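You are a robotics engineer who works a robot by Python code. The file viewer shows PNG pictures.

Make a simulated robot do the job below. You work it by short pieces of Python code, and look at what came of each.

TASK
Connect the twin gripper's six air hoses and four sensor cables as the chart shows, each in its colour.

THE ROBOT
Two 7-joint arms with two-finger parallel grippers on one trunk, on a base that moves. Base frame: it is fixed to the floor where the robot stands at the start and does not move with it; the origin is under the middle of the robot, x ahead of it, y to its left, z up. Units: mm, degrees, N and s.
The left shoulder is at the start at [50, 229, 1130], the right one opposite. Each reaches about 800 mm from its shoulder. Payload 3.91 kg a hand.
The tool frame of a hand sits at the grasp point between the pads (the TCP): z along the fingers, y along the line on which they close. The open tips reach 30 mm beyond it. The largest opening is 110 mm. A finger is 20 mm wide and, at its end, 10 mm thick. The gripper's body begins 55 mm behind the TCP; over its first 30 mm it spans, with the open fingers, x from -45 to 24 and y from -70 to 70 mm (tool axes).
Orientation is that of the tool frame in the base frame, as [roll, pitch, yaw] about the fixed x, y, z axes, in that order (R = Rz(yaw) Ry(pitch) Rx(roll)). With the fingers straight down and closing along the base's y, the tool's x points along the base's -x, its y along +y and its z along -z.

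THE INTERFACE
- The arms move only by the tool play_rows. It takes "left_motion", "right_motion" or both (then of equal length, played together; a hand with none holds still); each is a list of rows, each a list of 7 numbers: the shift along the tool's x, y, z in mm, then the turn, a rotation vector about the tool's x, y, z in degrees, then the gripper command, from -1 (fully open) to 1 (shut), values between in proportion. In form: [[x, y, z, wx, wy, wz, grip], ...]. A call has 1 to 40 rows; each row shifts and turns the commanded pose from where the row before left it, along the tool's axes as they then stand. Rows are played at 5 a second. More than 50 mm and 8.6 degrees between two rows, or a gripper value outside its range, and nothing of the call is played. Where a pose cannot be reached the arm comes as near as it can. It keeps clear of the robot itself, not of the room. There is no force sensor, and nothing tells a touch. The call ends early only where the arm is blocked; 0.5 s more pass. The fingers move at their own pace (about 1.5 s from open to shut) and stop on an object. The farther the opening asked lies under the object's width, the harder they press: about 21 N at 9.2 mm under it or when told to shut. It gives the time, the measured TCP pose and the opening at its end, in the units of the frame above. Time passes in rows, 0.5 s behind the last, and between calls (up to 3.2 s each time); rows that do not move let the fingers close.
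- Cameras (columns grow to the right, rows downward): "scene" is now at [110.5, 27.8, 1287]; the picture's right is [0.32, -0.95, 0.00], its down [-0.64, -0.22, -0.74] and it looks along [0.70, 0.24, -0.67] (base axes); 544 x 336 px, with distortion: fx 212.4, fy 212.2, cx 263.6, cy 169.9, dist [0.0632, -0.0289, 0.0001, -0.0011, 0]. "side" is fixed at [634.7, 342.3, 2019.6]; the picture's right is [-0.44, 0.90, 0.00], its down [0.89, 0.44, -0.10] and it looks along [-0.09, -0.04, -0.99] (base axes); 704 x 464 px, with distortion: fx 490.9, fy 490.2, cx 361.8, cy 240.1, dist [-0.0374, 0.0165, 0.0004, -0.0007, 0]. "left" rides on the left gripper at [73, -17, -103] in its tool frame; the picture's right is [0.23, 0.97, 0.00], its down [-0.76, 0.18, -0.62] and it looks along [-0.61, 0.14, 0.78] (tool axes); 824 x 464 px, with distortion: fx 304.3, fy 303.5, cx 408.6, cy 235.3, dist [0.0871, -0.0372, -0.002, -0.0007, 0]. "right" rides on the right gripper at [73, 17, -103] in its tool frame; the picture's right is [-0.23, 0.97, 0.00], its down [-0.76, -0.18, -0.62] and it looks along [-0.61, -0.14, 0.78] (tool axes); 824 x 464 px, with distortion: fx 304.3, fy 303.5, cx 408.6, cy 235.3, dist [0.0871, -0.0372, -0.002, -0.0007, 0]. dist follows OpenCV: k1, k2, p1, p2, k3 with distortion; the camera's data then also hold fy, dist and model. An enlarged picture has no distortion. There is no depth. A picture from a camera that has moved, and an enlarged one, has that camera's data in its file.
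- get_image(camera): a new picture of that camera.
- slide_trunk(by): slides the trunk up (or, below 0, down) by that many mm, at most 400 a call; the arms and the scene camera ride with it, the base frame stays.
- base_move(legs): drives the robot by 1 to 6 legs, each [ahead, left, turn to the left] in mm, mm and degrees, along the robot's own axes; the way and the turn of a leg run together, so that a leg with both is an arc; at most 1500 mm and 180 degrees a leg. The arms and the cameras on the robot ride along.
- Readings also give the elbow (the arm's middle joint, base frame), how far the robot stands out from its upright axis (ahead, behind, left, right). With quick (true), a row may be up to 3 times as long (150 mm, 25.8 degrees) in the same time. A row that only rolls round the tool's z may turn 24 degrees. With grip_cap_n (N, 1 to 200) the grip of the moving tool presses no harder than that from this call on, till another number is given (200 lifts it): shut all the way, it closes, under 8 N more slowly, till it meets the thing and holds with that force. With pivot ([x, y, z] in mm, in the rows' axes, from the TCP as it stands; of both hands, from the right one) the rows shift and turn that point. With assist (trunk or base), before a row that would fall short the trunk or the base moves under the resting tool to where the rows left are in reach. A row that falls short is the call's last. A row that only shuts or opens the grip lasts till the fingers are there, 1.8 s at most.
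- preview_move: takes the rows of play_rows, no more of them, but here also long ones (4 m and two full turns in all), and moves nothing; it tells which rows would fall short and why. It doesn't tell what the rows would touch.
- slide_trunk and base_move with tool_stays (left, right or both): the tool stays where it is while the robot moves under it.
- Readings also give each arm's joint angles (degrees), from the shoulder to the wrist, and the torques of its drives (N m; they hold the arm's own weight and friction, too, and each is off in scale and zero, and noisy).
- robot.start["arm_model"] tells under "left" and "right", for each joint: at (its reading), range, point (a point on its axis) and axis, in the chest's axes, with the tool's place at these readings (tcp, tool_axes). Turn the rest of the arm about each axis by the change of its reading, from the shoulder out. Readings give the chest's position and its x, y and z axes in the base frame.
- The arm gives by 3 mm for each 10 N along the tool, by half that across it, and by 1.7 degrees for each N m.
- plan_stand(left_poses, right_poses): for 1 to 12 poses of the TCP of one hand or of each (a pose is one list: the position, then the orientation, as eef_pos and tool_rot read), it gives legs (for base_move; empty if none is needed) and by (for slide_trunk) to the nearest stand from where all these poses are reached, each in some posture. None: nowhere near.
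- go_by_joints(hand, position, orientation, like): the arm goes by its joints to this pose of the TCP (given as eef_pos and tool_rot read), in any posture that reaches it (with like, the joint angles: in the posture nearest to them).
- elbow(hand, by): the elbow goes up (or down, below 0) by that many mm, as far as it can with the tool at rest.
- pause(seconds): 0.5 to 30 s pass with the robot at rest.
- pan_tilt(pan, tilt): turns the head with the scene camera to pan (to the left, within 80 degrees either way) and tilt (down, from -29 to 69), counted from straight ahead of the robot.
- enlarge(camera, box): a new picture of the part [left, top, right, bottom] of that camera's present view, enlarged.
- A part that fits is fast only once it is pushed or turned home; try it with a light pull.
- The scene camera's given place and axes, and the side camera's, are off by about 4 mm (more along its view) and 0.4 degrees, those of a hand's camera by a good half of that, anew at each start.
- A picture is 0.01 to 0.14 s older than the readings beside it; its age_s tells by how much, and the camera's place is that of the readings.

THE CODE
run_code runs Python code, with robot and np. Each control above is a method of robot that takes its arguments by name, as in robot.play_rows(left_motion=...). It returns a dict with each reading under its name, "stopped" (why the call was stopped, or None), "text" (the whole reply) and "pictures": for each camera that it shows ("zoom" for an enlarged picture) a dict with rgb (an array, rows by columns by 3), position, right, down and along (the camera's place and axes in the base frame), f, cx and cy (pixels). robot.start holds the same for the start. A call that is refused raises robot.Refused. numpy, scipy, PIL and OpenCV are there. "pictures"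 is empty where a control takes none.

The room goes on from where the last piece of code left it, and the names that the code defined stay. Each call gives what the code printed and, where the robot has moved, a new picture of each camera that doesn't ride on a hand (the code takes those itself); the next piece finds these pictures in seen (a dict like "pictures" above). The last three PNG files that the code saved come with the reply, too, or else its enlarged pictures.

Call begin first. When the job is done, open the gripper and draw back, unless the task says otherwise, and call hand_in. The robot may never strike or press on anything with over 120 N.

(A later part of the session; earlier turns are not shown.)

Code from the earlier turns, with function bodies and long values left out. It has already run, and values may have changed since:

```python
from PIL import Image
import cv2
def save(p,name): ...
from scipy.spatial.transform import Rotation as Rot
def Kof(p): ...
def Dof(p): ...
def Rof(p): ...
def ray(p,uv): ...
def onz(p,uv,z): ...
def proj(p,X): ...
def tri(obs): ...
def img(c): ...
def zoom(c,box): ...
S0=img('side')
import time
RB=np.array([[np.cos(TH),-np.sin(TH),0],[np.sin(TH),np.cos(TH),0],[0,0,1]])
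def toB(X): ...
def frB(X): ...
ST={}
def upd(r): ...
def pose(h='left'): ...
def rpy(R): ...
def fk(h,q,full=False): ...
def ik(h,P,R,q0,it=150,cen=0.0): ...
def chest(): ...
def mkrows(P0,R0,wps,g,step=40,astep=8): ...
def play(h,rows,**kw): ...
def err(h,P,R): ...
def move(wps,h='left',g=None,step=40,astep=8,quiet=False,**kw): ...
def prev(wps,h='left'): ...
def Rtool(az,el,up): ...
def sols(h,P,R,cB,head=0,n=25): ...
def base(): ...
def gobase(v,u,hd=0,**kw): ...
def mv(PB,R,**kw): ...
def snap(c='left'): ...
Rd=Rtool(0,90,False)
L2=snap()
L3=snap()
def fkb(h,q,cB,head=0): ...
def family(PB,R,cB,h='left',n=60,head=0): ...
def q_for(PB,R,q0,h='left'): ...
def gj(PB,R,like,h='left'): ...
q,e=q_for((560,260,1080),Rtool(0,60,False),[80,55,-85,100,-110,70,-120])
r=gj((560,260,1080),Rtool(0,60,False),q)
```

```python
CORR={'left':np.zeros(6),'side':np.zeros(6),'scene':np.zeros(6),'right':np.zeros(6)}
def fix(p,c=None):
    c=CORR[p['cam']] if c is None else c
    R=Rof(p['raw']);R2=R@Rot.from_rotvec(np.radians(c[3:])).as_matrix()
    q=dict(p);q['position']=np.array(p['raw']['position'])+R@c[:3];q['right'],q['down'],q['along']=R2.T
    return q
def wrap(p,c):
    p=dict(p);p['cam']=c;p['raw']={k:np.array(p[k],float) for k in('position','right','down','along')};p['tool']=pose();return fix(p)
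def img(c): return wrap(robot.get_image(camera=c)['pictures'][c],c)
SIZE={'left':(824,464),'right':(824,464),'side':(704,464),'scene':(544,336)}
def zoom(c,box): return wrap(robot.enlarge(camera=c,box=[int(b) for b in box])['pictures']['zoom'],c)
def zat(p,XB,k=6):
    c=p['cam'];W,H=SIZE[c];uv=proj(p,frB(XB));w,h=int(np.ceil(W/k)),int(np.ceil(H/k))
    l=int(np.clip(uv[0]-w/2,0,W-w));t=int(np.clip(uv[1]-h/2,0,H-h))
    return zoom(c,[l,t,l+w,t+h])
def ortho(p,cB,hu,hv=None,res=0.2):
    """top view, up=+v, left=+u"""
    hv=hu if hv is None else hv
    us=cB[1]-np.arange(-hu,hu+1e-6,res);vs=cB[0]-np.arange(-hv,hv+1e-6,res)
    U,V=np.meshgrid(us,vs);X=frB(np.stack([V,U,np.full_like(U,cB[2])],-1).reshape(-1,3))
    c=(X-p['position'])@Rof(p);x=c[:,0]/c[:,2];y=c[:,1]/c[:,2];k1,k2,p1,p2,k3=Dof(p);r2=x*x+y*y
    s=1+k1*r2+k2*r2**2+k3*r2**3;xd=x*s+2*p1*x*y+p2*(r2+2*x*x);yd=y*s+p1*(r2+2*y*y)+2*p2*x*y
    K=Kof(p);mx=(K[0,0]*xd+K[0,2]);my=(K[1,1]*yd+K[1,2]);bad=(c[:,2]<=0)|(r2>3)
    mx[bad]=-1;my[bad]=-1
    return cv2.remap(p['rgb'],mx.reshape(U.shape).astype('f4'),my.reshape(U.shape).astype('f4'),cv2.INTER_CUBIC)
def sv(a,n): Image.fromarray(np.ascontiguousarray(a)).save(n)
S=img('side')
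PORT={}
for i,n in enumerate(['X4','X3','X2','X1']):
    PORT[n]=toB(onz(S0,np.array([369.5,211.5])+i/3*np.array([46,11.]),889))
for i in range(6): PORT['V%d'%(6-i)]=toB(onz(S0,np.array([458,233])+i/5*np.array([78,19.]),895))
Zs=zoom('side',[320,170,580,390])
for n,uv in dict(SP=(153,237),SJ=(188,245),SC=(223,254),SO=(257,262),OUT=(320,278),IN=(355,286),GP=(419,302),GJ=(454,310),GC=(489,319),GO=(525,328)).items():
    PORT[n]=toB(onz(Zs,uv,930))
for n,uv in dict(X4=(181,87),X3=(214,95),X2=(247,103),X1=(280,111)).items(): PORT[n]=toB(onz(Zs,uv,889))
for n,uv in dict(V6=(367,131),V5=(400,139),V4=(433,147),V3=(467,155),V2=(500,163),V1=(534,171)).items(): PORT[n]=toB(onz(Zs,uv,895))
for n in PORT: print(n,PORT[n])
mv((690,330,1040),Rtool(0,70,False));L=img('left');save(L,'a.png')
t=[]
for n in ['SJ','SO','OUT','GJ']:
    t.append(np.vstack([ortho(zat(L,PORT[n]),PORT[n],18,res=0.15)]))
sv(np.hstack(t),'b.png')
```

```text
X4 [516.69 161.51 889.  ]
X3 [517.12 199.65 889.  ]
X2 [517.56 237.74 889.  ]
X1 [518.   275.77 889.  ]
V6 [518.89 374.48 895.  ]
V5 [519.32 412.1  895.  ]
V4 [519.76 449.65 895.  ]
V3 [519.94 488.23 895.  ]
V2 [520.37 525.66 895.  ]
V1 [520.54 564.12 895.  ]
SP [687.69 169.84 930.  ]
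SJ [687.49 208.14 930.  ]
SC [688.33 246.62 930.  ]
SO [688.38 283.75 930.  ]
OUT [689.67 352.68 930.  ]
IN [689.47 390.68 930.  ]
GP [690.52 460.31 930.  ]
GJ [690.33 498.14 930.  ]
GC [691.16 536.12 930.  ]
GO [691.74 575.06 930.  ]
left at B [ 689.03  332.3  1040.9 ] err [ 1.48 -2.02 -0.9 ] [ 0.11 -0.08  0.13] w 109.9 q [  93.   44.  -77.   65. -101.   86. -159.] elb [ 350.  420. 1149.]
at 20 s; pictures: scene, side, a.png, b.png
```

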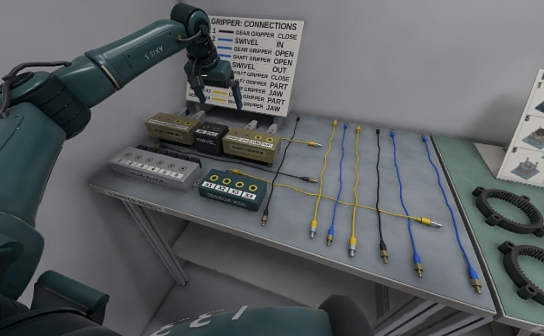

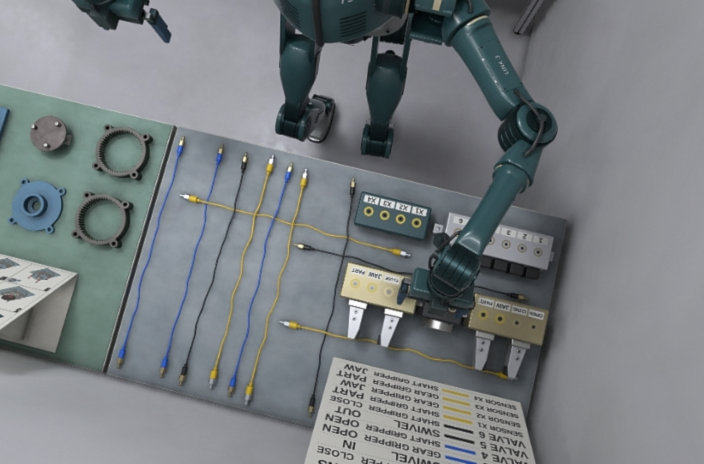

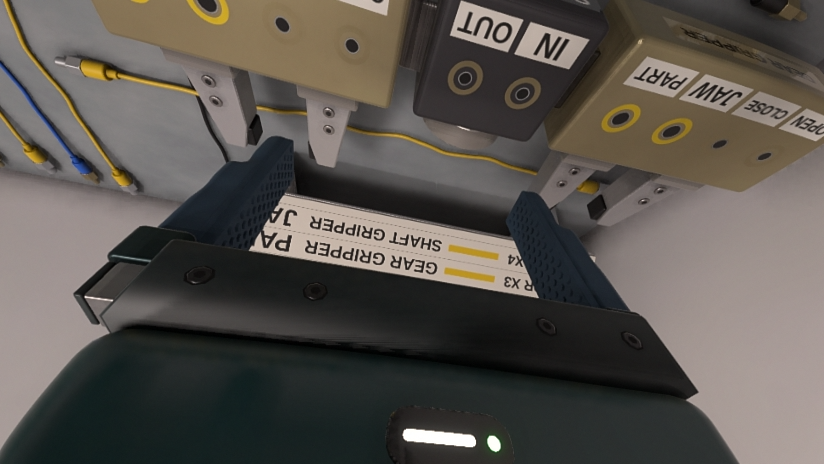

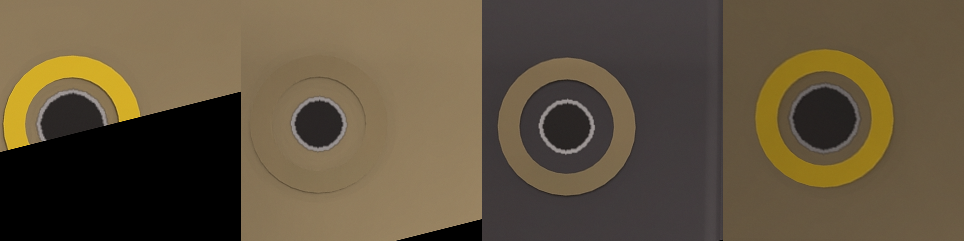

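```python
from scipy import ndimage as ndi
from scipy.optimize import least_squares
SENS=['X1','X2','X3','X4','SP','SJ','GP','GJ']
def findhole(z,n,cB=None,win=11,res=0.1):
    cB=PORT[n] if cB is None else cB
    r=4.5 if n in SENS else 3.5
    O=ortho(z,cB,win+6,res=res);g=O.astype('f4').max(2);valid=(O.sum(2)>0)
    k=int((r+1.2)/res);yy,xx=np.mgrid[-k:k+1,-k:k+1];rr=np.hypot(xx,yy)*res
    inner=(rr<r-0.4)&(rr>r-1.6);rim=(rr>r+0.05)&(rr<r+0.6)
    T=(rim/rim.sum()-inner/inner.sum()).astype('f4')
    lg=np.log(g+10)
    sc=cv2.filter2D(lg,-1,T);bad=cv2.filter2D((~valid).astype('f4'),-1,(rr<r+1).astype('f4'))>0.5
    sc[bad]=-9;m=int(6/res);sc[:m]=-9;sc[-m:]=-9;sc[:,:m]=-9;sc[:,-m:]=-9
    i,j=np.unravel_index(sc.argmax(),sc.shape);s=sc[i,j]
    if s<0.35: return None
    # radial edge refinement
    an=np.linspace(0,2*np.pi,72,endpoint=False);rs=np.arange(r-1.2,r+0.8,0.05)
    pr=ndi.map_coordinates(ndi.gaussian_filter(g,1),[i+np.outer(np.sin(an),rs)/res,j+np.outer(np.cos(an),rs)/res],order=1)
    re=rs[np.gradient(pr,axis=1).argmax(1)]
    f=least_squares(lambda x:re-x[0]-x[1]*np.cos(an)-x[2]*np.sin(an),[r,0,0],loss='soft_l1',f_scale=0.1)
    if np.percentile(np.abs(f.fun),85)>0.35: return None
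    c0=(O.shape[0]-1)/2
    XB=np.array([cB[0]-((i-c0)*res+f.x[2]),cB[1]-((j-c0)*res+f.x[1]),cB[2]])
    return XB,s,f.x[0]
OBS=[]
def visible(p,XB):
    c=(frB(XB)-p['position'])@Rof(p)
    if c[2]<20 or np.hypot(c[0],c[1])/c[2]>1.35: return False
    uv=proj(p,frB(XB));return 20<uv[0]<804 and 15<uv[1]<235+ (uv[0]-200)*0.13
def collect(names=None,store=True):
    L=img('left');out={}
    for n in (names or PORT):
        if not visible(L,PORT[n]): continue
        z=zat(L,PORT[n],5);h=findhole(z,n)
        if h is None: continue
        uv=proj(z,frB(h[0]));z.pop('rgb');out[n]=h[0]-PORT[n]
        if store: OBS.append((z,n,uv,base().copy()))
    print({n:(round(float(d[0]),1),round(float(d[1]),1)) for n,d in out.items()});return out
t0=time.time();collect();print(time.time()-t0)
for PB,R in [((660,240,1020),Rtool(-15,75,False)),((640,470,1020),Rtool(15,70,False)),((600,400,1010),Rtool(0,50,False)),((540,450,1000),Rtool(10,80,False)),((520,260,990),Rtool(-10,80,False))]:
    mv(PB,R);collect()
```

```text
{'SC': (-1.0, 6.1), 'SO': (-0.5, 6.4), 'OUT': (-0.9, 5.3), 'IN': (-0.2, 4.8), 'GP': (-0.4, 3.1), 'GJ': (0.3, 2.8), 'GC': (-0.0, 2.4), 'GO': (-0.1, 1.0)}
9.05673360824585
left at B [ 660.71  239.02 1019.8 ] err [-0.91  0.8   0.2 ] [ 0.   0.  -0.1] w 109.9 q [  91.   40.  -78.   75.  -98.   88. -161.] elb [ 360.  403. 1141.]
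{'SP': (-1.6, 6.6), 'SJ': (-0.9, 5.9), 'SC': (-1.2, 5.0), 'SO': (-0.7, 5.5), 'OUT': (-1.0, 4.9), 'IN': (-0.2, 4.6), 'GP': (-0.4, 3.3)}
left at B [ 639.27  470.45 1019.4 ] err [ 0.81 -0.27  0.6 ] [-0.12 -0.18  0.03] w 109.9 q [  89.   59.  -76.   69. -103.   84. -157.] elb [ 284.  478. 1137.]
{'OUT': (-2.1, 7.4), 'IN': (-1.4, 6.6), 'GP': (-1.6, 4.8), 'GJ': (-0.9, 4.4), 'GC': (-1.2, 3.9), 'GO': (-1.3, 2.4)}
left at B [ 600.78  398.48 1009.2 ] err [-1.11  1.3   0.8 ] [-0.07 -0.02 -0.16] w 109.9 q [  80.   76.  -75.  103. -111.   61. -149.] elb [ 205.  517. 1122.]
{'SP': (-2.7, 9.3), 'SJ': (-1.8, 8.3), 'SC': (-2.2, 7.2), 'SO': (-1.6, 7.5), 'OUT': (-1.8, 6.6), 'IN': (-0.9, 6.2), 'GP': (-1.0, 4.8), 'GJ': (-0.2, 4.6), 'GC': (-0.3, 4.5), 'GO': (-0.2, 3.3)}
left at B [539.85 449.36 999.2 ] err [-0.01  0.66  0.8 ] [0.46 0.42 0.31] w 109.9 q [  85.   73.  -74.   90.  -96.   92. -154.] elb [ 219.  510. 1129.]
{'V5': (0.3, 5.5), 'V4': (0.4, 5.4), 'V3': (0.6, 4.3), 'V2': (0.7, 4.4), 'V1': (0.9, 3.4), 'SC': (-3.8, 7.9), 'SO': (-3.5, 8.1)}
left at B [520.89 260.46 989.6 ] err [-0.76 -0.65  0.4 ] [-0.48 -0.23 -0.39] w 109.9 q [  84.   60.  -76.  110.  -96.   92. -140.] elb [ 285.  479. 1127.]
{'X4': (-0.2, 6.3), 'X3': (-0.2, 6.1), 'X2': (-0.1, 5.9), 'X1': (-0.1, 5.7), 'V6': (-0.2, 4.0), 'V5': (-0.1, 4.0), 'V4': (-0.0, 4.2), 'V3': (0.3, 3.2)}
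at 27 s; pictures: scene, side, 104_zoom.png, 105_zoom.png, 106_zoom.png
```

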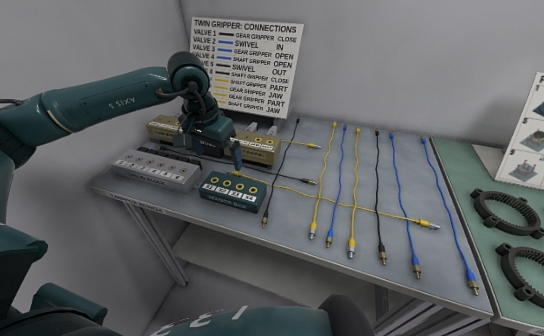

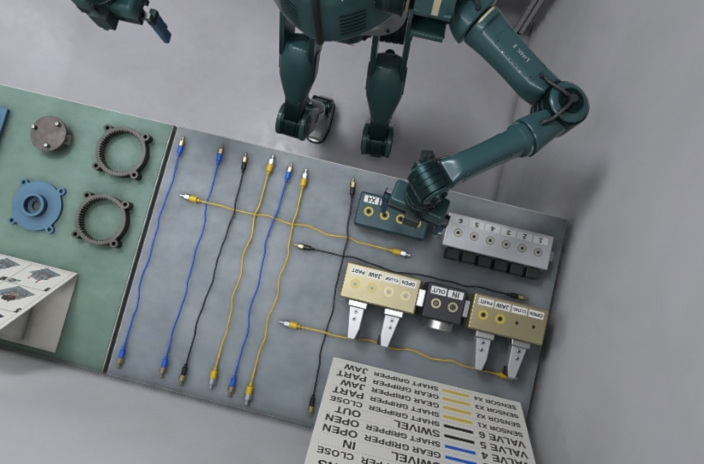

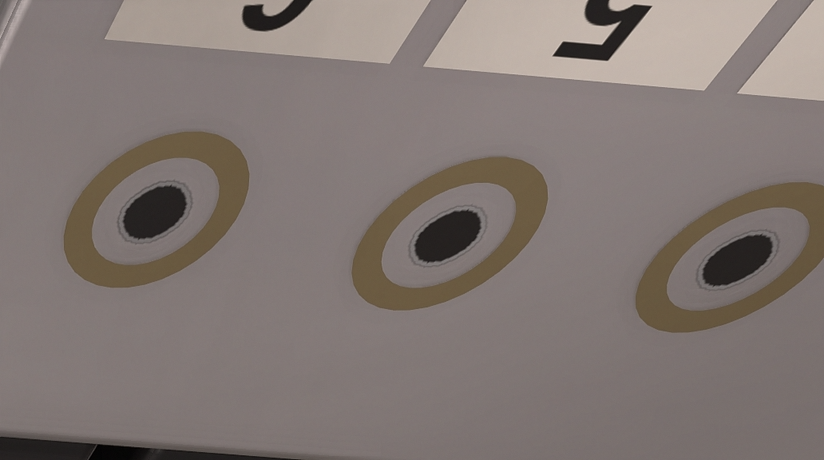

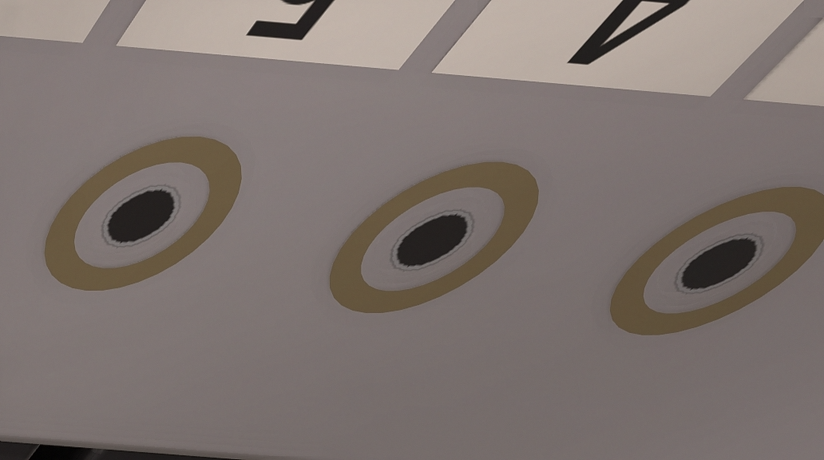

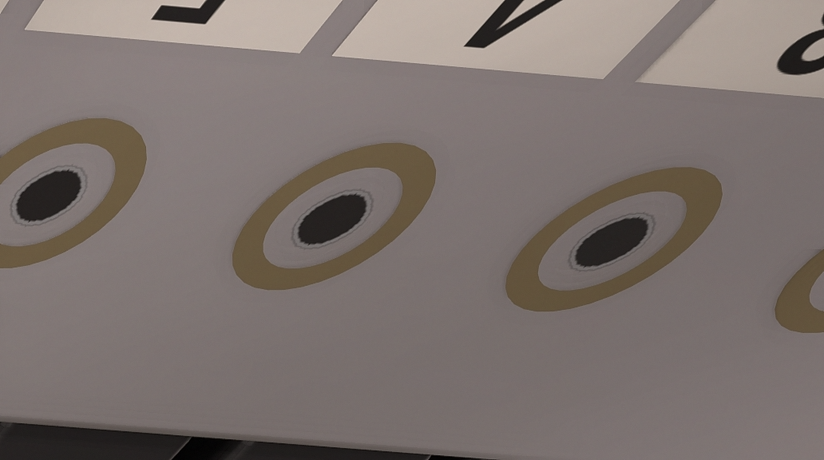

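```python
def blank(): Image.new('RGB',(8,8)).save('z.png')
def rollz(R,a): return R@Rot.from_euler('z',a,degrees=True).as_matrix()
mv((450,230,970),Rtool(0,55,False));collect()
mv((470,450,975),Rtool(10,55,False));collect()
mv((520,400,1030),Rtool(60,80,False));collect()
mv((540,330,1040),Rtool(90,85,False));collect()
mv((480,330,1040),rollz(Rtool(0,80,False),-150) if False else Rtool(150,100,False));collect()
blank()
```

```text
left at B [447.65 231.01 970.9 ] err [ 2.52 -0.45 -0.9 ] [0.3  0.17 0.03] w 109.9 q [  72.   71.  -75.  143. -128.   82. -108.] elb [ 225.  507. 1108.]
{'X4': (-0.4, 5.7), 'X3': (-0.2, 5.3), 'X2': (-0.1, 5.0), 'X1': (0.1, 4.8), 'V6': (-0.8, 2.4), 'V5': (-0.6, 2.4), 'V4': (-0.3, 2.7), 'V3': (0.2, 1.9), 'V2': (0.4, 2.2), 'V1': (0.8, 1.6), 'SP': (-7.5, 5.4), 'SJ': (-6.4, 4.3), 'SC': (-6.5, 3.2), 'SO': (-6.0, 3.2)}
left at B [472.84 448.86 974.4 ] err [-3.03  0.45  0.6 ] [-0.22 -0.31  0.07] w 109.9 q [  69.   99.  -72.  122. -110.   58. -140.] elb [  80.  527. 1148.]
{'V6': (-2.4, 6.5), 'V5': (-2.2, 6.2), 'V4': (-1.9, 6.0), 'V3': (-1.5, 4.9), 'V2': (-1.3, 5.0), 'V1': (-0.9, 4.0), 'SJ': (-9.4, 11.4), 'SC': (-9.5, 9.8), 'SO': (-8.9, 9.5), 'IN': (-7.2, 6.7), 'GP': (-6.9, 4.6), 'GJ': (-5.9, 4.1), 'GC': (-5.7, 3.5), 'GO': (-5.6, 2.0)}
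left at B [ 519.75  400.37 1030.  ] err [ 0.33 -0.3   0.  ] [0.22 0.04 0.12] w 109.9 q [  84.   67.  -66.   98. -100.  108.  -93.] elb [ 251.  495. 1122.]
{'V6': (-0.5, 4.7), 'V5': (-0.5, 4.7), 'V4': (-0.4, 4.8), 'V3': (-0.1, 3.9), 'V2': (-0.1, 4.1), 'V1': (0.2, 3.3), 'OUT': (-3.6, 5.5), 'IN': (-2.9, 5.0)}
left at B [ 538.9   328.85 1040.8 ] err [ 0.8   1.38 -0.8 ] [-0.24  0.15  0.02] w 109.9 q [ 91.  57. -75.  93. -93. 109. -55.] elb [ 298.  467. 1149.]
{'V6': (-1.2, 4.1), 'V5': (-1.1, 4.3), 'V4': (-1.0, 4.6), 'V3': (-0.7, 3.8), 'OUT': (-3.4, 4.6), 'IN': (-2.6, 4.4)}
left at B [ 482.   331.1 1039.6] err [-1.69 -1.53  0.4 ] [ 0.28 -0.08 -0.15] w 109.9 q [ 85.  73. -68. 112. -86.  96.   9.] elb [ 215.  510. 1142.]
{'X4': (-0.0, 5.1), 'X3': (-0.0, 4.7), 'X2': (-0.0, 4.4), 'X1': (0.0, 4.1), 'V6': (0.4, 2.4), 'V5': (0.4, 2.2), 'V4': (0.4, 2.2), 'V3': (0.7, 1.1), 'V2': (0.7, 1.1), 'V1': (1.0, 0.1)}
at 35 s; pictures: scene, side, z.png
```

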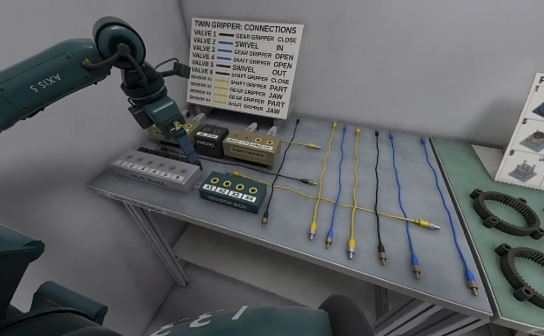

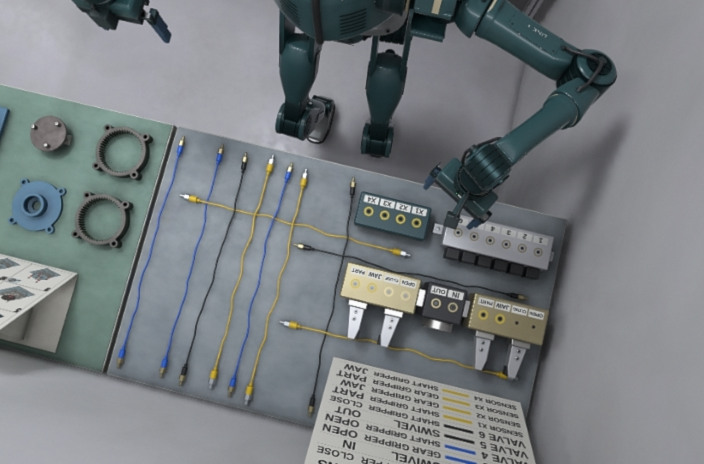

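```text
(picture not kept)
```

```python
NAMES=list(PORT)
def bundle(OBS,sp=0.3,sa=0.08):
    keys={};vid=[]
    for z,n,uv,b in OBS:
        k=tuple(np.round(z['raw']['position'],1));vid.append(keys.setdefault(k,len(keys)))
    nv=len(keys);vid=np.array(vid)
    Rr=np.array([Rof(z['raw']) for z,_,_,_ in OBS]);Pr=np.array([z['raw']['position'] for z,_,_,_ in OBS])
    dn=np.array([[(uv[0]-z['cx'])/z['f'],(uv[1]-z['cy'])/z['f'],1] for z,n,uv,b in OBS]);dn/=np.linalg.norm(dn,axis=1)[:,None]
    pid=np.array([NAMES.index(n) for _,n,_,_ in OBS])
    def res(x,raw=False):
        c=x[:6];X=frB(x[6:66].reshape(20,3));V=x[66:].reshape(nv,6)
        R=Rr@Rot.from_rotvec(np.radians(c[3:]+V[vid,3:])).as_matrix()
        P=Pr+np.einsum('nij,nj->ni',Rr,c[:3]+V[vid,:3])
        d=np.einsum('nij,nj->ni',R,dn);e=np.cross(X[pid]-P,d)
        if raw: return e
        return np.r_[e.ravel()/0.08,V[:,:3].ravel()/sp,V[:,3:].ravel()/sa,c[:3]/3,c[3:]/0.3]
    x0=np.r_[CORR['left'],np.array([PORT[n] for n in NAMES]).ravel(),np.zeros(nv*6)]
    f=least_squares(res,x0,loss='soft_l1',f_scale=3)
    print('corr',f.x[:6],'rms',np.sqrt((res(f.x,True)**2).sum(1).mean()));print(f.x[66:].reshape(nv,6))
    return f.x[:6],dict(zip(NAMES,f.x[6:66].reshape(20,3)))
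c,PN=bundle(OBS)
for n in NAMES: print(n,PN[n])
blank()
```

```text
corr [-0.75  0.6  -1.56  0.07 -0.01 -0.08] rms 0.02622922518011757
[[-0.03  0.35 -0.47 -0.02 -0.01  0.01]
 [-0.2  -0.06  0.4  -0.02 -0.05 -0.04]
 [ 0.22  0.17 -0.27 -0.02  0.01  0.04]
 [-0.04 -0.3   0.02  0.09 -0.01 -0.03]
 [ 0.47  0.01 -0.48 -0.   -0.01  0.04]
 [-0.1  -0.2   0.67 -0.01  0.    0.01]
 [ 0.41 -0.08 -0.    0.01  0.07 -0.08]
 [-0.55  0.02  0.37  0.02  0.05 -0.07]
 [ 0.09 -0.02 -0.07  0.    0.01  0.03]
 [-0.31 -0.39  0.23  0.07 -0.03  0.03]
 [ 0.03  0.55 -0.35 -0.11 -0.03  0.05]]
X4 [516.49 166.39 888.87]
X3 [516.95 204.45 888.82]
X2 [517.42 242.52 888.77]
X1 [517.88 280.59 888.76]
V6 [519.03 378.73 893.69]
V5 [519.52 416.78 893.65]
V4 [519.99 454.84 893.72]
V3 [520.47 492.91 893.66]
V2 [520.9  530.93 893.66]
V1 [521.35 568.97 893.63]
SP [687.06 174.26 928.72]
SJ [687.53 212.38 928.73]
SC [688.01 250.49 928.68]
SO [688.51 288.53 928.61]
OUT [689.38 357.71 928.6 ]
IN [689.82 395.77 928.71]
GP [690.68 464.87 928.61]
GJ [691.15 502.92 928.59]
GC [691.61 541.   928.64]
GO [692.13 579.14 928.6 ]
at 35 s; pictures: z.png
```

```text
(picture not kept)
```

```python
CORR['left']=c;PORT=PN
mv((400,150,1050),Rtool(90,90,False),g=0.75)
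S=img('side');SOBS=[]
for n in NAMES:
    if n in('SP','SJ','SC','SO'): continue
    z=zat(S,PORT[n],6);h=findhole(z,n,win=9)
    if h is not None: SOBS.append((z,n,proj(z,frB(h[0]))));print(n,h[0]-PORT[n],h[1:])
def fitcam(O,sp=4,sa=0.4):
    def res(c):
        r=[]
        for z,X,uv in O:
            o,d=ray(fix(z,c),uv);r+=list(np.cross(frB(X)-o,d)/0.3)
        return np.r_[r,c[:3]/sp,c[3:]/sa]
    f=least_squares(res,np.zeros(6),loss='soft_l1');print(f.x,np.abs(f.fun[:-6]).max()*0.3);return f.x
CORR['side']=fitcam([(z,PORT[n],uv) for z,n,uv in SOBS])
C=img('scene');P,R=pose()
zc=zat(C,toB(P+R@[0,0,-30]),2.2);save(zc,'a.png')
zc2=zat(C,toB(P+R@[0,0,10]),6);save(zc2,'b.png')
L=img('left');save(L,'c.png');print(ST['left_width'])
```

```text
left at B [ 399.89  149.82 1049.  ] err [0.06 0.2  1.  ] [-0.24  0.15  0.2 ] w 14.2 q [ 97.  47. -76. 126. -75. 103.  -9.] elb [ 334.  436. 1168.]
X4 [-0.02 -4.89  0.  ] (np.float32(0.9280454), np.float64(4.6085568218078325))
X3 [-0.14 -4.86  0.  ] (np.float32(0.9851375), np.float64(4.596530823195329))
X2 [-0.07 -4.76  0.  ] (np.float32(0.9254644), np.float64(4.622724501188422))
X1 [-0.07 -4.7   0.  ] (np.float32(0.87050676), np.float64(4.6281158488745895))
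V6 [-0.24 -4.54  0.  ] (np.float32(1.0524964), np.float64(3.5376127577429384))
V5 [-0.17 -4.44  0.  ] (np.float32(0.96834064), np.float64(3.5074033475796753))
V4 [-0.28 -4.47  0.  ] (np.float32(0.9407392), np.float64(3.5050705464111362))
V3 [-0.36 -4.48  0.  ] (np.float32(0.9509739), np.float64(3.4984557492786617))
V2 [-0.34 -4.42  0.  ] (np.float32(0.9558578), np.float64(3.5126031139048917))
V1 [-0.37 -4.36  0.  ] (np.float32(1.0116886), np.float64(3.505527534057798))
OUT [-0.12 -4.21  0.  ] (np.float32(0.3969104), np.float64(3.4896337471425127))
IN [-0.27 -4.18  0.  ] (np.float32(0.7122835), np.float64(3.4927897660959633))
GP [-0.38 -4.15  0.  ] (np.float32(0.81926006), np.float64(4.610410900664529))
GJ [-0.34 -3.97  0.  ] (np.float32(0.8792608), np.float64(4.606313999593031))
GC [-0.46 -3.96  0.  ] (np.float32(0.9941108), np.float64(3.4735083457446057))
GO [-0.6  -4.05  0.  ] (np.float32(1.0428672), np.float64(3.4696610195841666))
[1.49 2.67 1.77 0.09 0.16 0.07] 0.1436519379949175
14.2
at 37 s; pictures: scene, side, a.png, b.png, c.png
```

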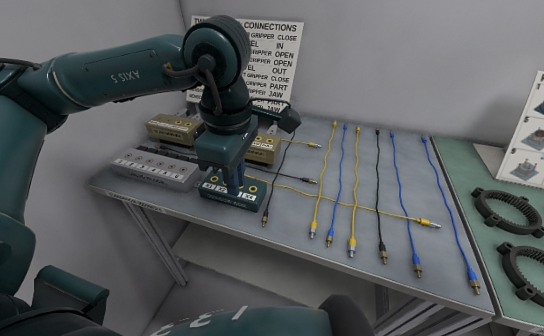

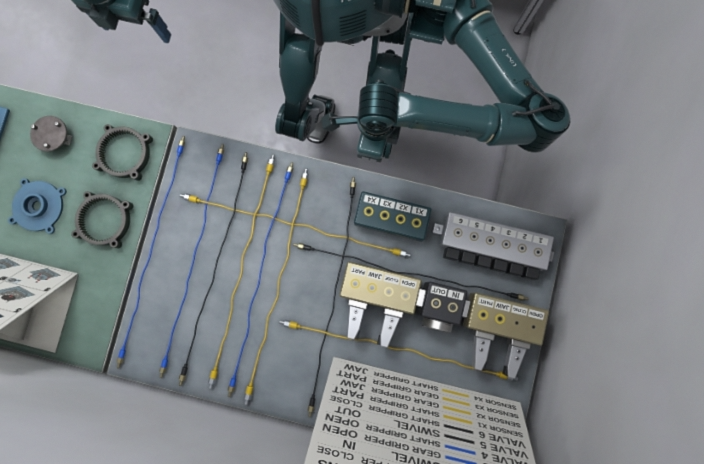

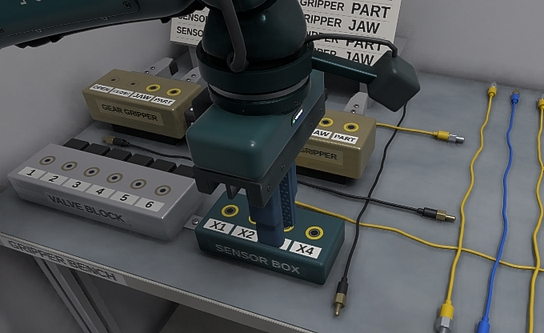

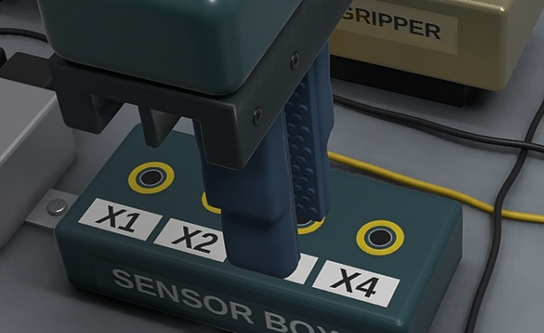

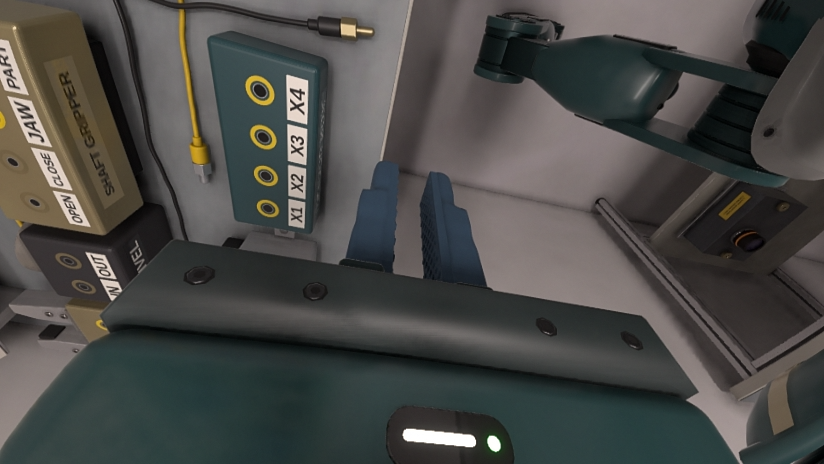

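```python
def tool2w(p,X): P,R=p['tool'];return np.atleast_2d(X)@R.T+P
def draw(p,polys,col=(255,0,0),im=None):
    im=p['rgb'].copy() if im is None else im
    for pl in polys:
        uv=np.atleast_2d(proj(p,pl));cv2.polylines(im,[np.round(uv*16).astype('i4')],False,col,1,cv2.LINE_AA,4)
    return im
P,R=pose();zf=zat(L,toB(P+R@[0,0,25]),5);w=ST['left_width']/2
im=draw(zf,[tool2w(zf,np.array([[10,s*w,0],[10,s*w,30],[-10,s*w,30],[-10,s*w,0]])) for s in(1,-1)]+[tool2w(zf,np.array([[10,s*w,30],[10,s*(w+10),30]])) for s in(1,-1)])
sv(im,'a.png')
TZ=843.7
def grid(O,cB,hu,hv,res,step=10):
    O=O.copy()
    for u in np.arange(np.ceil((cB[1]-hu)/step)*step,cB[1]+hu,step):
        j=int(round((cB[1]+hu-u)/res));cv2.line(O,(j,0),(j,6),(255,0,0),1);cv2.putText(O,'%d'%u,(j-12,17),0,0.35,(255,0,0),1,cv2.LINE_AA)
        for v in np.arange(np.ceil((cB[0]-hv)/step)*step,cB[0]+hv,step):
            i=int(round((cB[0]+hv-v)/res));cv2.circle(O,(j,i),1,(255,0,0),-1)
    for v in np.arange(np.ceil((cB[0]-hv)/step)*step,cB[0]+hv,step):
        i=int(round((cB[0]+hv-v)/res));cv2.putText(O,'%d'%v,(0,i+4),0,0.35,(255,0,0),1,cv2.LINE_AA)
    return O
def top(p,cB,hu,hv,res,step=10): return grid(ortho(p,cB,hu,hv,res),cB,hu,hv,res,step)
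mv((470,40,950),Rtool(90,80,False));La=img('left')
A=[zat(La,(465,110,TZ+6.5),3),zat(La,(465,-10,TZ+7.5),2)]
mv((470,120,950),Rtool(-60,70,False));Lb=img('left')
Bq=[zat(Lb,(465,110,TZ+6.5),2),zat(Lb,(465,-10,TZ+7.5),3)]
sv(np.hstack([top(p,(465,112,TZ+6.5),20,40,0.125) for p in(A[0],Bq[0])]),'b.png')
sv(np.hstack([top(p,(465,-5,TZ+7.5),20,40,0.125) for p in(A[1],Bq[1])]),'c.png')
```

```text
left at B [471.58  39.68 950.5 ] err [-1.61 -0.05 -0.5 ] [-0.05 -0.21  0.07] w 14.2 q [ 90.  19. -89. 101. -91. 101.  -8.] elb [ 411.  301. 1134.]
left at B [467.29 120.64 949.  ] err [2.79 0.   1.  ] [ 0.35  0.21 -0.27] w 14.2 q [  90.   52.  -92.  123.  -95.   68. -168.] elb [ 314.  454. 1137.]
at 43 s; pictures: scene, side, a.png, b.png, c.png
```

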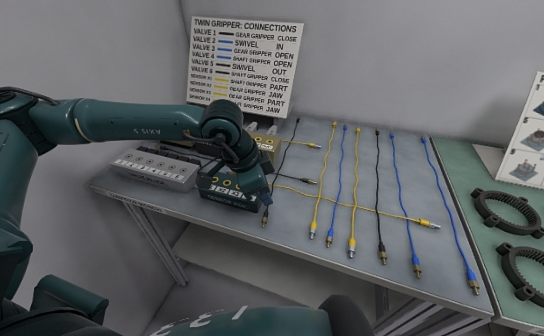

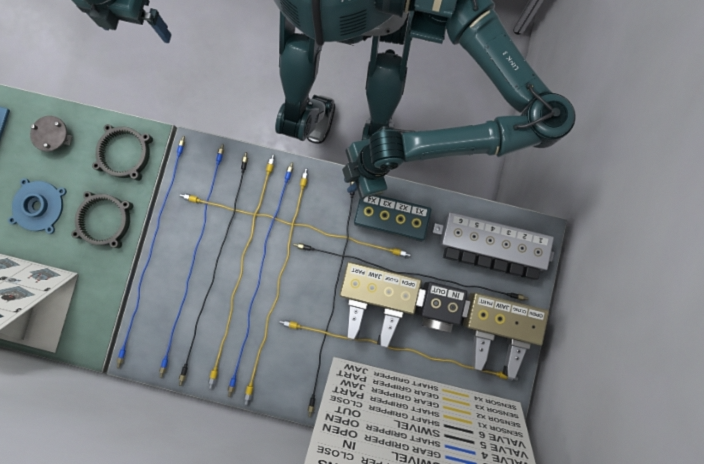

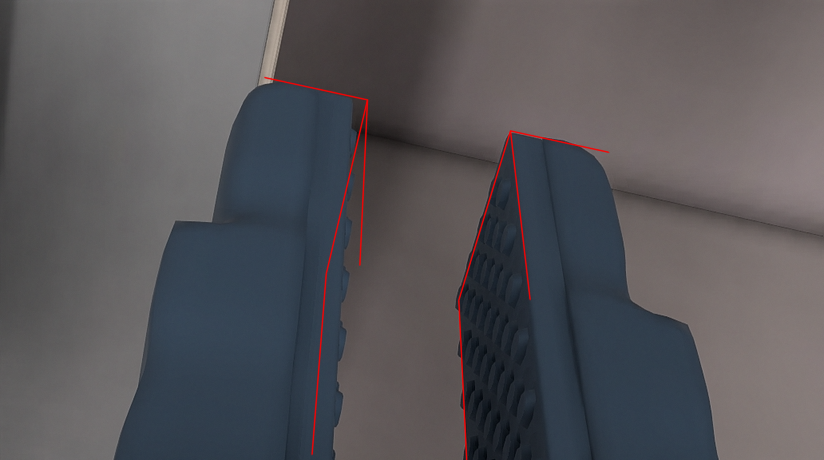

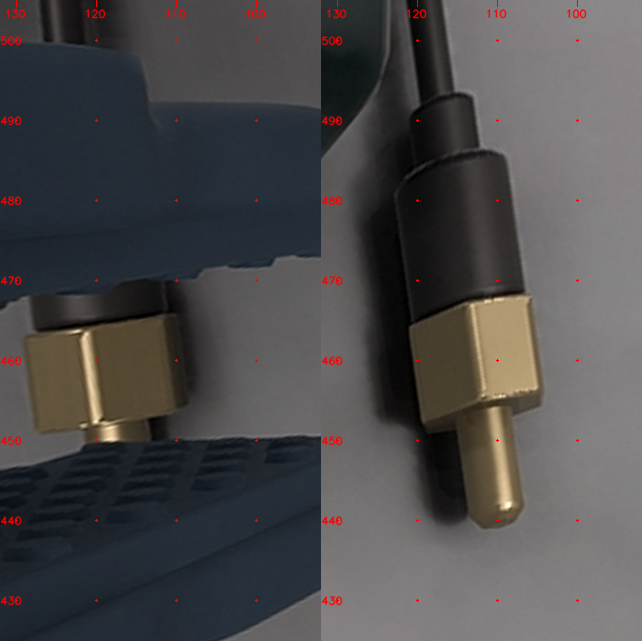

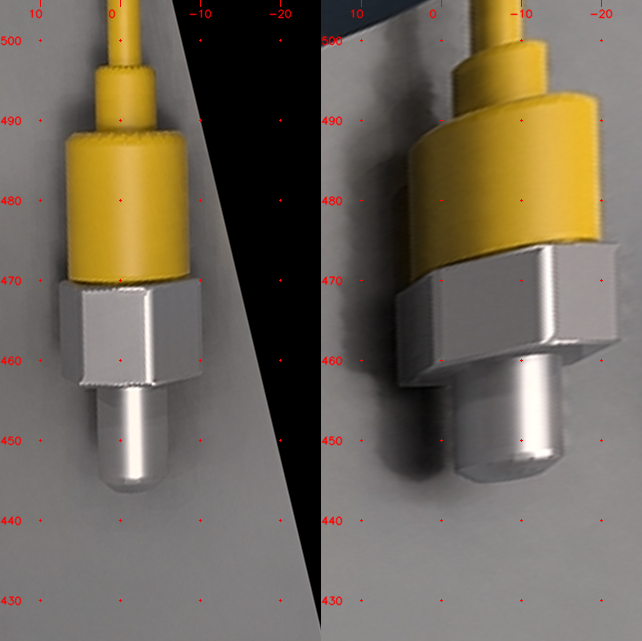

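```python
TZ=848.7
DIM={'h':dict(rp=3.,Lp=14.,c=1.5,rb=6.,af=6.,Lh=12.,Lb=18.,rr=3.6,Lr=8.),'s':dict(rp=4.,Lp=13.,c=1.5,rb=7.5,af=7.5,Lh=12.,Lb=18.,rr=3.7,Lr=8.)}
def segs(D,N=36):
    an=np.linspace(0,2*np.pi,N,endpoint=False);h=np.arange(6)*np.pi/3
    def ring(s,r,a=an): return np.c_[np.full(len(a),s),r*np.cos(a),r*np.sin(a)]
    s1=D['Lp'];s2=s1+D['Lh'];s3=s2+D['Lb'];s4=s3+D['Lr'];rh=D['af']/np.cos(np.pi/6)-0.12
    return [np.vstack([ring(0,D['rp']-D['c']),ring(D['c'],D['rp']),ring(s1,D['rp'])]),np.vstack([ring(s1,rh,h),ring(s2,rh,h)]),
            np.vstack([ring(s2,D['rb']),ring(s3-0.6,D['rb']),ring(s3,D['rb']-0.6)]),np.vstack([ring(s3,D['rr']),ring(s4-0.4,D['rr']),ring(s4,D['rr']-0.4)])]
def inside(D,X,skip):
    s1=D['Lp'];s2=s1+D['Lh'];s3=s2+D['Lb'];s4=s3+D['Lr'];r=np.hypot(X[...,1],X[...,2]);s=X[...,0];o=np.zeros(s.shape,bool)
    for k,(a,b,rr) in enumerate([(0,s1,D['rp']),(s1,s2,D['af']*1.12),(s2,s3,D['rb']),(s3,s4,D['rr'])]):
        if k!=skip:o|=(s>a+0.02)&(s<b-0.02)&(r<rr)
    return o
def outline(p,D,T,Rp,fw=None,use=(0,1,2,3),ds=0.6,smin=-1):
    """T tip, Rp columns: back direction, y, z(up). returns model pts, image normals"""
    C=(p['position']-T)@Rp;pts=[];nrm=[]
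    for k,V in enumerate(segs(D)):
        if k not in use: continue
        uv=proj(p,V@Rp.T+T);hi=cv2.convexHull(uv.astype('f4'),returnPoints=False)[:,0];cen=uv.mean(0);Q=[];Nn=[]
        for a,b in zip(hi,np.roll(hi,-1)):
            n=max(1,int(round(np.linalg.norm(V[a]-V[b])/ds)));t=(np.arange(n)+.5)/n;e=uv[b]-uv[a]
            if np.linalg.norm(e)<1e-3: continue
            nn=np.array([e[1],-e[0]])/np.linalg.norm(e)
            if nn@(uv[a]-cen)<0:nn=-nn
            Q.append(V[a]+np.outer(t,V[b]-V[a]));Nn.append(np.tile(nn,(n,1)))
        Q=np.vstack(Q);Nn=np.vstack(Nn);d=C-Q;d/=np.linalg.norm(d,axis=1)[:,None]
        ts=np.arange(0.3,40,0.6);ok=~inside(D,Q[:,None]+d[:,None]*ts[:,None],k).any(1)&(Q[:,0]>smin)
        if fw is not None:
            ts=np.arange(0.,80,0.7);P,R=p['tool'];X=((Q[:,None]+d[:,None]*ts[:,None])@Rp.T+T-P)@R
            ay=np.abs(X[...,1]+0.6);ok&=~((np.abs(X[...,0])<11)&(X[...,2]<31)&(ay>fw/2-1.0)&(ay<fw/2+np.where(X[...,2]>8,11,17))).any(1)
        pts.append(Q[ok]);nrm.append(Nn[ok])
    return np.vstack(pts),np.vstack(nrm)
def edges(p,W,nrm,rng_mm):
    if 'sm' not in p: p['sm']=ndi.gaussian_filter(np.sqrt(p['rgb'].astype('f4')+4),(1.2,1.2,0))
    uv=proj(p,W);sc=p['f']/np.mean((W-p['position'])@Rof(p)[:,2]);Rr=max(3,rng_mm*sc);ts=np.arange(-Rr,Rr+.1,0.5)
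    H,Wd=p['rgb'].shape[:2];tg=np.c_[-nrm[:,1],nrm[:,0]];pr=0
    for o in(-1.5,0,1.5):
        X=uv[:,None]+nrm[:,None]*ts[:,None]+o*tg[:,None]
        pr=pr+np.stack([ndi.map_coordinates(p['sm'][...,c],[X[...,1],X[...,0]],order=1,mode='nearest') for c in range(3)],-1)/3
    g=np.linalg.norm(np.gradient(pr,axis=1),axis=2);gw=np.minimum(g,0.35)*np.exp(-0.5*(ts/Rr)**2)+0.05*g
    j=gw.argmax(1);gm=g[np.arange(len(j)),j]
    for _ in range(4):
        jl=np.clip(j-1,0,len(ts)-1);jr=np.clip(j+1,0,len(ts)-1);ar=np.arange(len(j));j=np.where(g[ar,jl]>g[ar,j],jl,np.where(g[ar,jr]>g[ar,j],jr,j))
    ok=(gm>0.05)&(j>0)&(j<len(ts)-1)&(uv[:,0]>3)&(uv[:,0]<Wd-4)&(uv[:,1]>3)&(uv[:,1]<H-4)
    return uv+nrm*ts[j][:,None],ok,sc
def frame(back,upv=np.array([0,0,1.]),roll=0):
    x=back/np.linalg.norm(back);y=np.cross(upv,x);y/=np.linalg.norm(y)
    return np.array([x,y,np.cross(x,y)]).T@Rot.from_euler('x',roll,degrees=True).as_matrix()
def fitplug(ps,D,T0,R0,sig=(5,5,5,20,10,10),fw=None,rngs=(3,2,1.5,1,0.7,0.5,0.4),dims=(),use=(0,1,2,3),sc0=33,smin=-1):
    """params in the start plug frame about the point s=sc0: along, side, up, roll, pitch, yaw"""
    D=dict(D);x=np.zeros(6);sig=np.array(sig,float);c0=T0+R0[:,0]*sc0
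    def ps_(x):
        R=R0@Rot.from_rotvec(np.radians(x[3:6])).as_matrix();return c0+R0@x[:3]-R[:,0]*sc0,R
    for rg in rngs:
        T,R=ps_(x);M=[]
        for p in ps:
            Q,Nn=outline(p,D,T,R,fw,use,smin=smin);e,ok,sc=edges(p,Q@R.T+T,Nn,rg);M.append((p,Q[ok],Nn[ok],e[ok],sc))
        def res(x):
            T,R=ps_(x);r=np.concatenate([((proj(p,Q@R.T+T)-e)*Nn).sum(1)/sc for p,Q,Nn,e,sc in M if len(Q)>2]);k=max(0.12,rg*0.25)
            return np.r_[np.sign(r)*np.sqrt(np.log1p((r/k)**2))*k/0.5,x/sig]
        f=least_squares(res,x,max_nfev=12);x=f.x
    T,R=ps_(x);r=np.concatenate([((proj(p,Q@R.T+T)-e)*Nn).sum(1)/sc for p,Q,Nn,e,sc in M if len(Q)>2])
    tot=sum(len(outline(p,D,T,R,fw,use,smin=smin)[0]) for p in ps)
    return T,R,(np.abs(r)<0.2).sum()/tot,x
def showfit(p,D,T,R,fw=None,size=400,half=36):
    Q,Nn=outline(p,D,T,R,fw);uv=proj(p,Q@R.T+T);c=proj(p,T+R[:,0]*24);sc=p['f']/((T+R[:,0]*24-p['position'])@Rof(p)[:,2]);k=size/(2*half*sc)
    A=np.array([[k,0,size/2-k*c[0]],[0,k,size/2-k*c[1]]]);im=cv2.warpAffine(p['rgb'],A,(size,size),flags=cv2.INTER_CUBIC)
    for q in uv@A[:,:2].T+A[:,2]:
        if 0<=q[0]<size-1 and 0<=q[1]<size-1: im[int(round(q[1])),int(round(q[0]))]=(255,0,0)
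    return im
def bdir(az): return frB([np.cos(np.radians(az)),np.sin(np.radians(az)),0])
T,R,q,x=fitplug([Bq[0]],DIM['h'],frB([439,113,TZ+6]),frame(bdir(7)),sig=(5,5,.3,20,1,10));print(toB(T),q,x)
T2,R2,q,x=fitplug([A[1],Bq[1]],DIM['s'],frB([443.5,-1.5,TZ+7.5]),frame(bdir(1)));print(toB(T2),q,x)
sv(np.hstack([showfit(Bq[0],DIM['h'],T,R,size=480,half=30),showfit(A[1],DIM['s'],T2,R2,size=480,half=30),showfit(Bq[1],DIM['s'],T2,R2,size=480,half=30)]),'a.png')
```

```text
[437.86 112.49 854.86] 0.7206349206349206 [-1.2   0.1  -0.06 -7.86  0.32  0.84]
[444.81  -2.82 854.52] 0.42048929663608564 [ 1.28 -1.32 -1.    8.68 -1.18  0.13]
at 43 s; pictures: a.png
```

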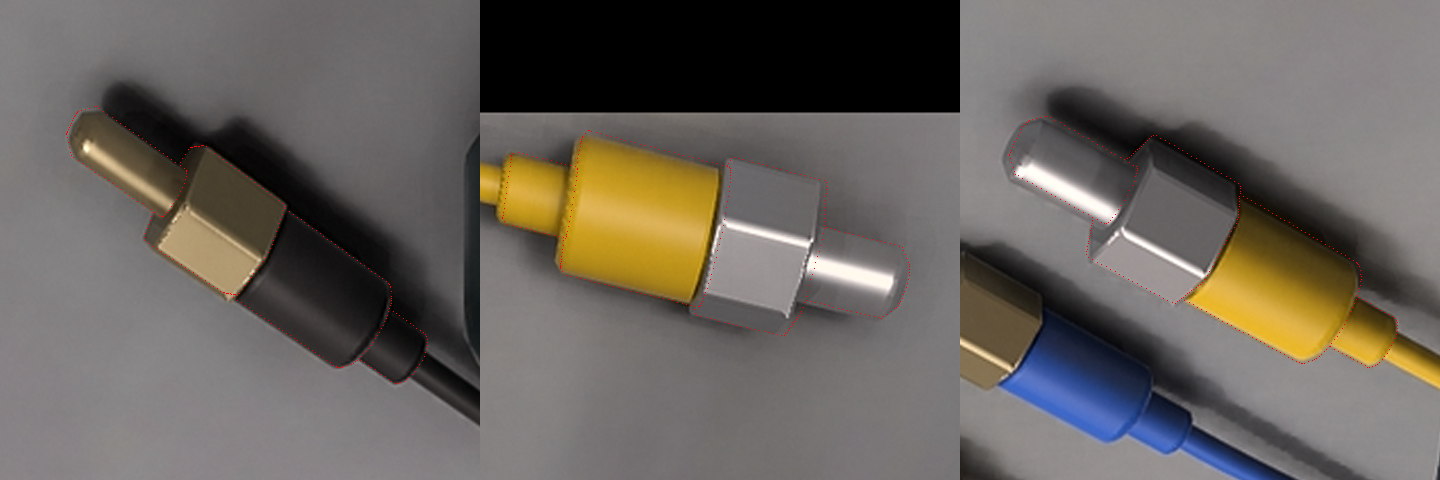

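```python
def fitdims(ps,D,T,R,keys=('rp','Lp','c','rb','af','Lh','Lb','rr','Lr')):
    D=dict(D)
    for it in range(4):
        T,R,q,x=fitplug(ps,D,T,R,rngs=(1,.6,.4))
        rows=[];rhs=[]
        for p in ps:
            Q,Nn=outline(p,D,T,R);e,ok,sc=edges(p,Q@R.T+T,Nn,1.0 if it<2 else .5);Q,Nn,e=Q[ok],Nn[ok],e[ok]
            s1=D['Lp'];s2=s1+D['Lh'];s3=s2+D['Lb'];s=Q[:,0];r=np.hypot(Q[:,1],Q[:,2]);rad=np.c_[0*s,Q[:,1:]/r[:,None]];ax=np.array([1.,0,0])
            pin=(r<=D['rp']+.01)&(s<=s1+.01);hx=~pin&(s<=s2+.001)&(r>D['rb']-.3)&((s<s2-.001)|(r>D['rb']+.02));rel=(s>=s3-.001)&(r<=D['rr']+.01);body=~pin&~hx&~rel
            dQ={'rp':rad*pin[:,None],'c':(ax*(pin&(s>.01)&(s<D['c']+.1))[:,None]-rad*(pin&(s<.01))[:,None]),'Lp':-ax*pin[:,None],'rb':rad*body[:,None],'af':rad*hx[:,None]*1.15,'Lh':-ax*(pin|(hx&(s<s1+.1)))[:,None],'Lb':ax*(rel|(body&(s>s3-1)))[:,None],'rr':rad*rel[:,None],'Lr':ax*(rel&(s>s3+D['Lr']-1))[:,None]}
            b=proj(p,Q@R.T+T);cols=[dQ[k] for k in keys]+[np.tile(v,(len(Q),1)) for v in np.eye(3)]
            rows.append(np.array([((proj(p,(Q+0.1*d)@R.T+T)-b)*Nn).sum(1)/sc/0.1 for d in cols]).T);rhs.append(((e-b)*Nn).sum(1)/sc)
        Aa=np.vstack(rows);b=np.concatenate(rhs)
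        f=least_squares(lambda x:np.r_[Aa@x-b,x*0.3],np.zeros(Aa.shape[1]),loss='cauchy',f_scale=.12)
        for k,d in zip(keys,f.x):D[k]=round(D[k]+d,2)
        T=T+R@f.x[-3:]-R[:,0]*(f.x[1]+f.x[5])
    print(D,q,toB(T),toB(T+R[:,0]*35));return D,T,R
S=img('side')
Ds,T2,R2=fitdims([A[1],Bq[1],zat(S,(470,-2,856),6)],DIM['s'],T2,R2)
mv((480,150,960),Rtool(20,90,False));Lc=img('left');Bc=zat(Lc,(462,113,855),4)
mv((480,-20,960),Rtool(45,80,False));Ld=img('left');Bd=zat(Ld,(462,113,855),4)
Dh,T,R=fitdims([Bq[0],Bc,Bd],DIM['h'],T,R)
sv(np.hstack([showfit(p,Dh,T,R,size=400,half=30) for p in(Bq[0],Bc,Bd)]),'a.png')
```

```text
{'rp': np.float64(4.11), 'Lp': np.float64(12.97), 'c': np.float64(1.5), 'rb': np.float64(7.13), 'af': np.float64(7.63), 'Lh': np.float64(11.62), 'Lb': np.float64(18.07), 'rr': np.float64(3.49), 'Lr': np.float64(8.13)} 0.3879837067209776 [444.89  -2.54 854.61] [479.87  -2.03 855.42]
left at B [479.08 150.53 961.6 ] err [ 1.02 -0.3  -1.6 ] [-0.08 -0.05 -0.1 ] w 14.2 q [ 95.  44. -93. 112. -86.  89. -92.] elb [ 349.  422. 1152.]
left at B [479.4  -21.98 958.4 ] err [0.13 2.06 1.6 ] [-0.03  0.14 -0.28] w 14.2 q [ 96.  10. -94.  96. -92.  93. -48.] elb [ 416.  252. 1164.]
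{'rp': np.float64(2.99), 'Lp': np.float64(13.79), 'c': np.float64(1.71), 'rb': np.float64(6.22), 'af': np.float64(6.29), 'Lh': np.float64(11.53), 'Lb': np.float64(17.49), 'rr': np.float64(3.66), 'Lr': np.float64(7.9)} 0.5477707006369427 [438.28 112.23 854.35] [472.95 117.05 854.34]
at 47 s; pictures: scene, side, a.png
```

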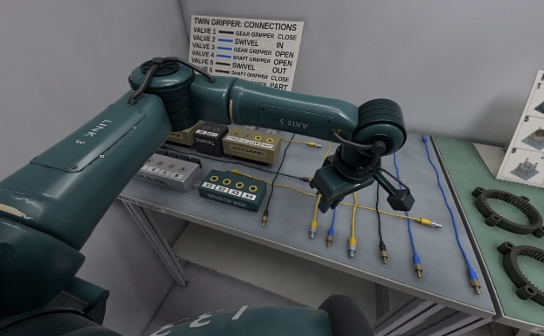

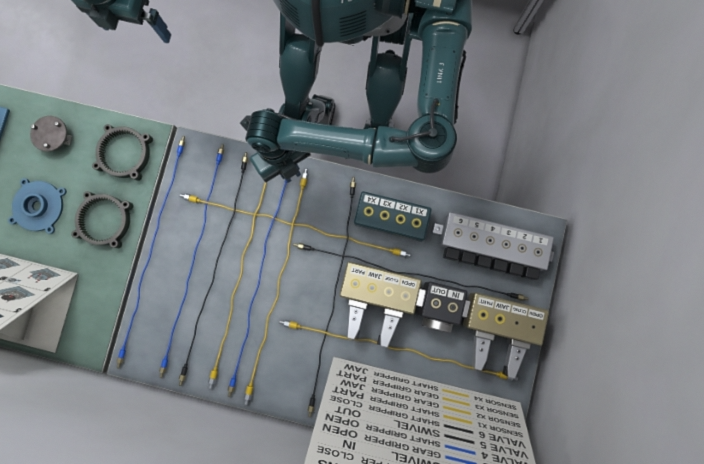

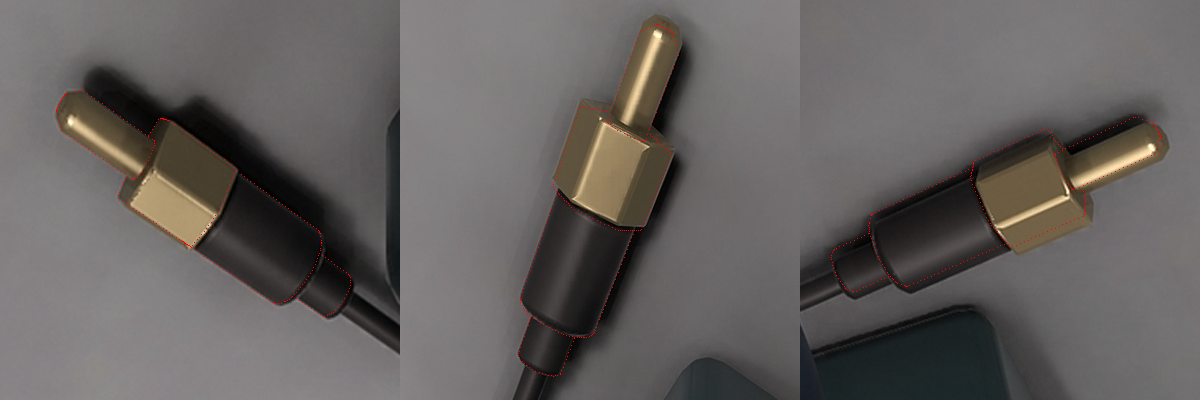

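```python
DIM['h'].update(c=1.8,af=6.2);DIM['s'].update(c=1.8,Lp=14.,rb=7.3,af=7.5,rr=3.6)
def sep(ps,D,T,R):
    o=[];ims=[]
    for p in ps:
        Ti,Ri,q,x=fitplug([p],D,T,R,sig=(5,5,5,30,3,10));o.append((p,proj(p,Ti+Ri[:,0]*25)));print(toB(Ti),round(q,2),x);ims.append(showfit(p,D,Ti,Ri,size=400,half=30))
    X,e=tri(o);print('centre',toB(X),np.round(e,2));return np.hstack(ims)
sv(sep([Bq[0],Bc,Bd],DIM['h'],T,R),'a.png')
Ae=zat(Ld,(470,-2,856),3)
sv(sep([A[1],Bq[1],Ae],DIM['s'],T2,R2),'b.png')
```

```text
[438.37 111.71 853.41] 0.72 [ 0.01 -0.55 -1.01 -1.1   0.08 -0.08]
[437.   112.08 854.06] 0.77 [-1.29 -0.17 -0.38  1.32  0.16 -0.35]
[437.58 112.16 853.81] 0.44 [ -0.73   1.13   0.12 -14.43  -1.39   1.74]
centre [462.09 115.66 854.85] [0.53 0.58 0.09]
[444.39  -2.21 852.93] 0.67 [-0.53  0.5  -1.88  6.24  0.4   0.18]
[444.7   -6.04 852.62] 0.75 [-0.29 -2.78 -2.25  1.4   0.34  1.16]
[444.28   0.35 850.35] 0.63 [-0.67  2.96 -3.58  3.32 -1.03 -0.05]
centre [468.86  -1.91 855.54] [0.85 0.27 0.72]
at 47 s; pictures: a.png, b.png
```

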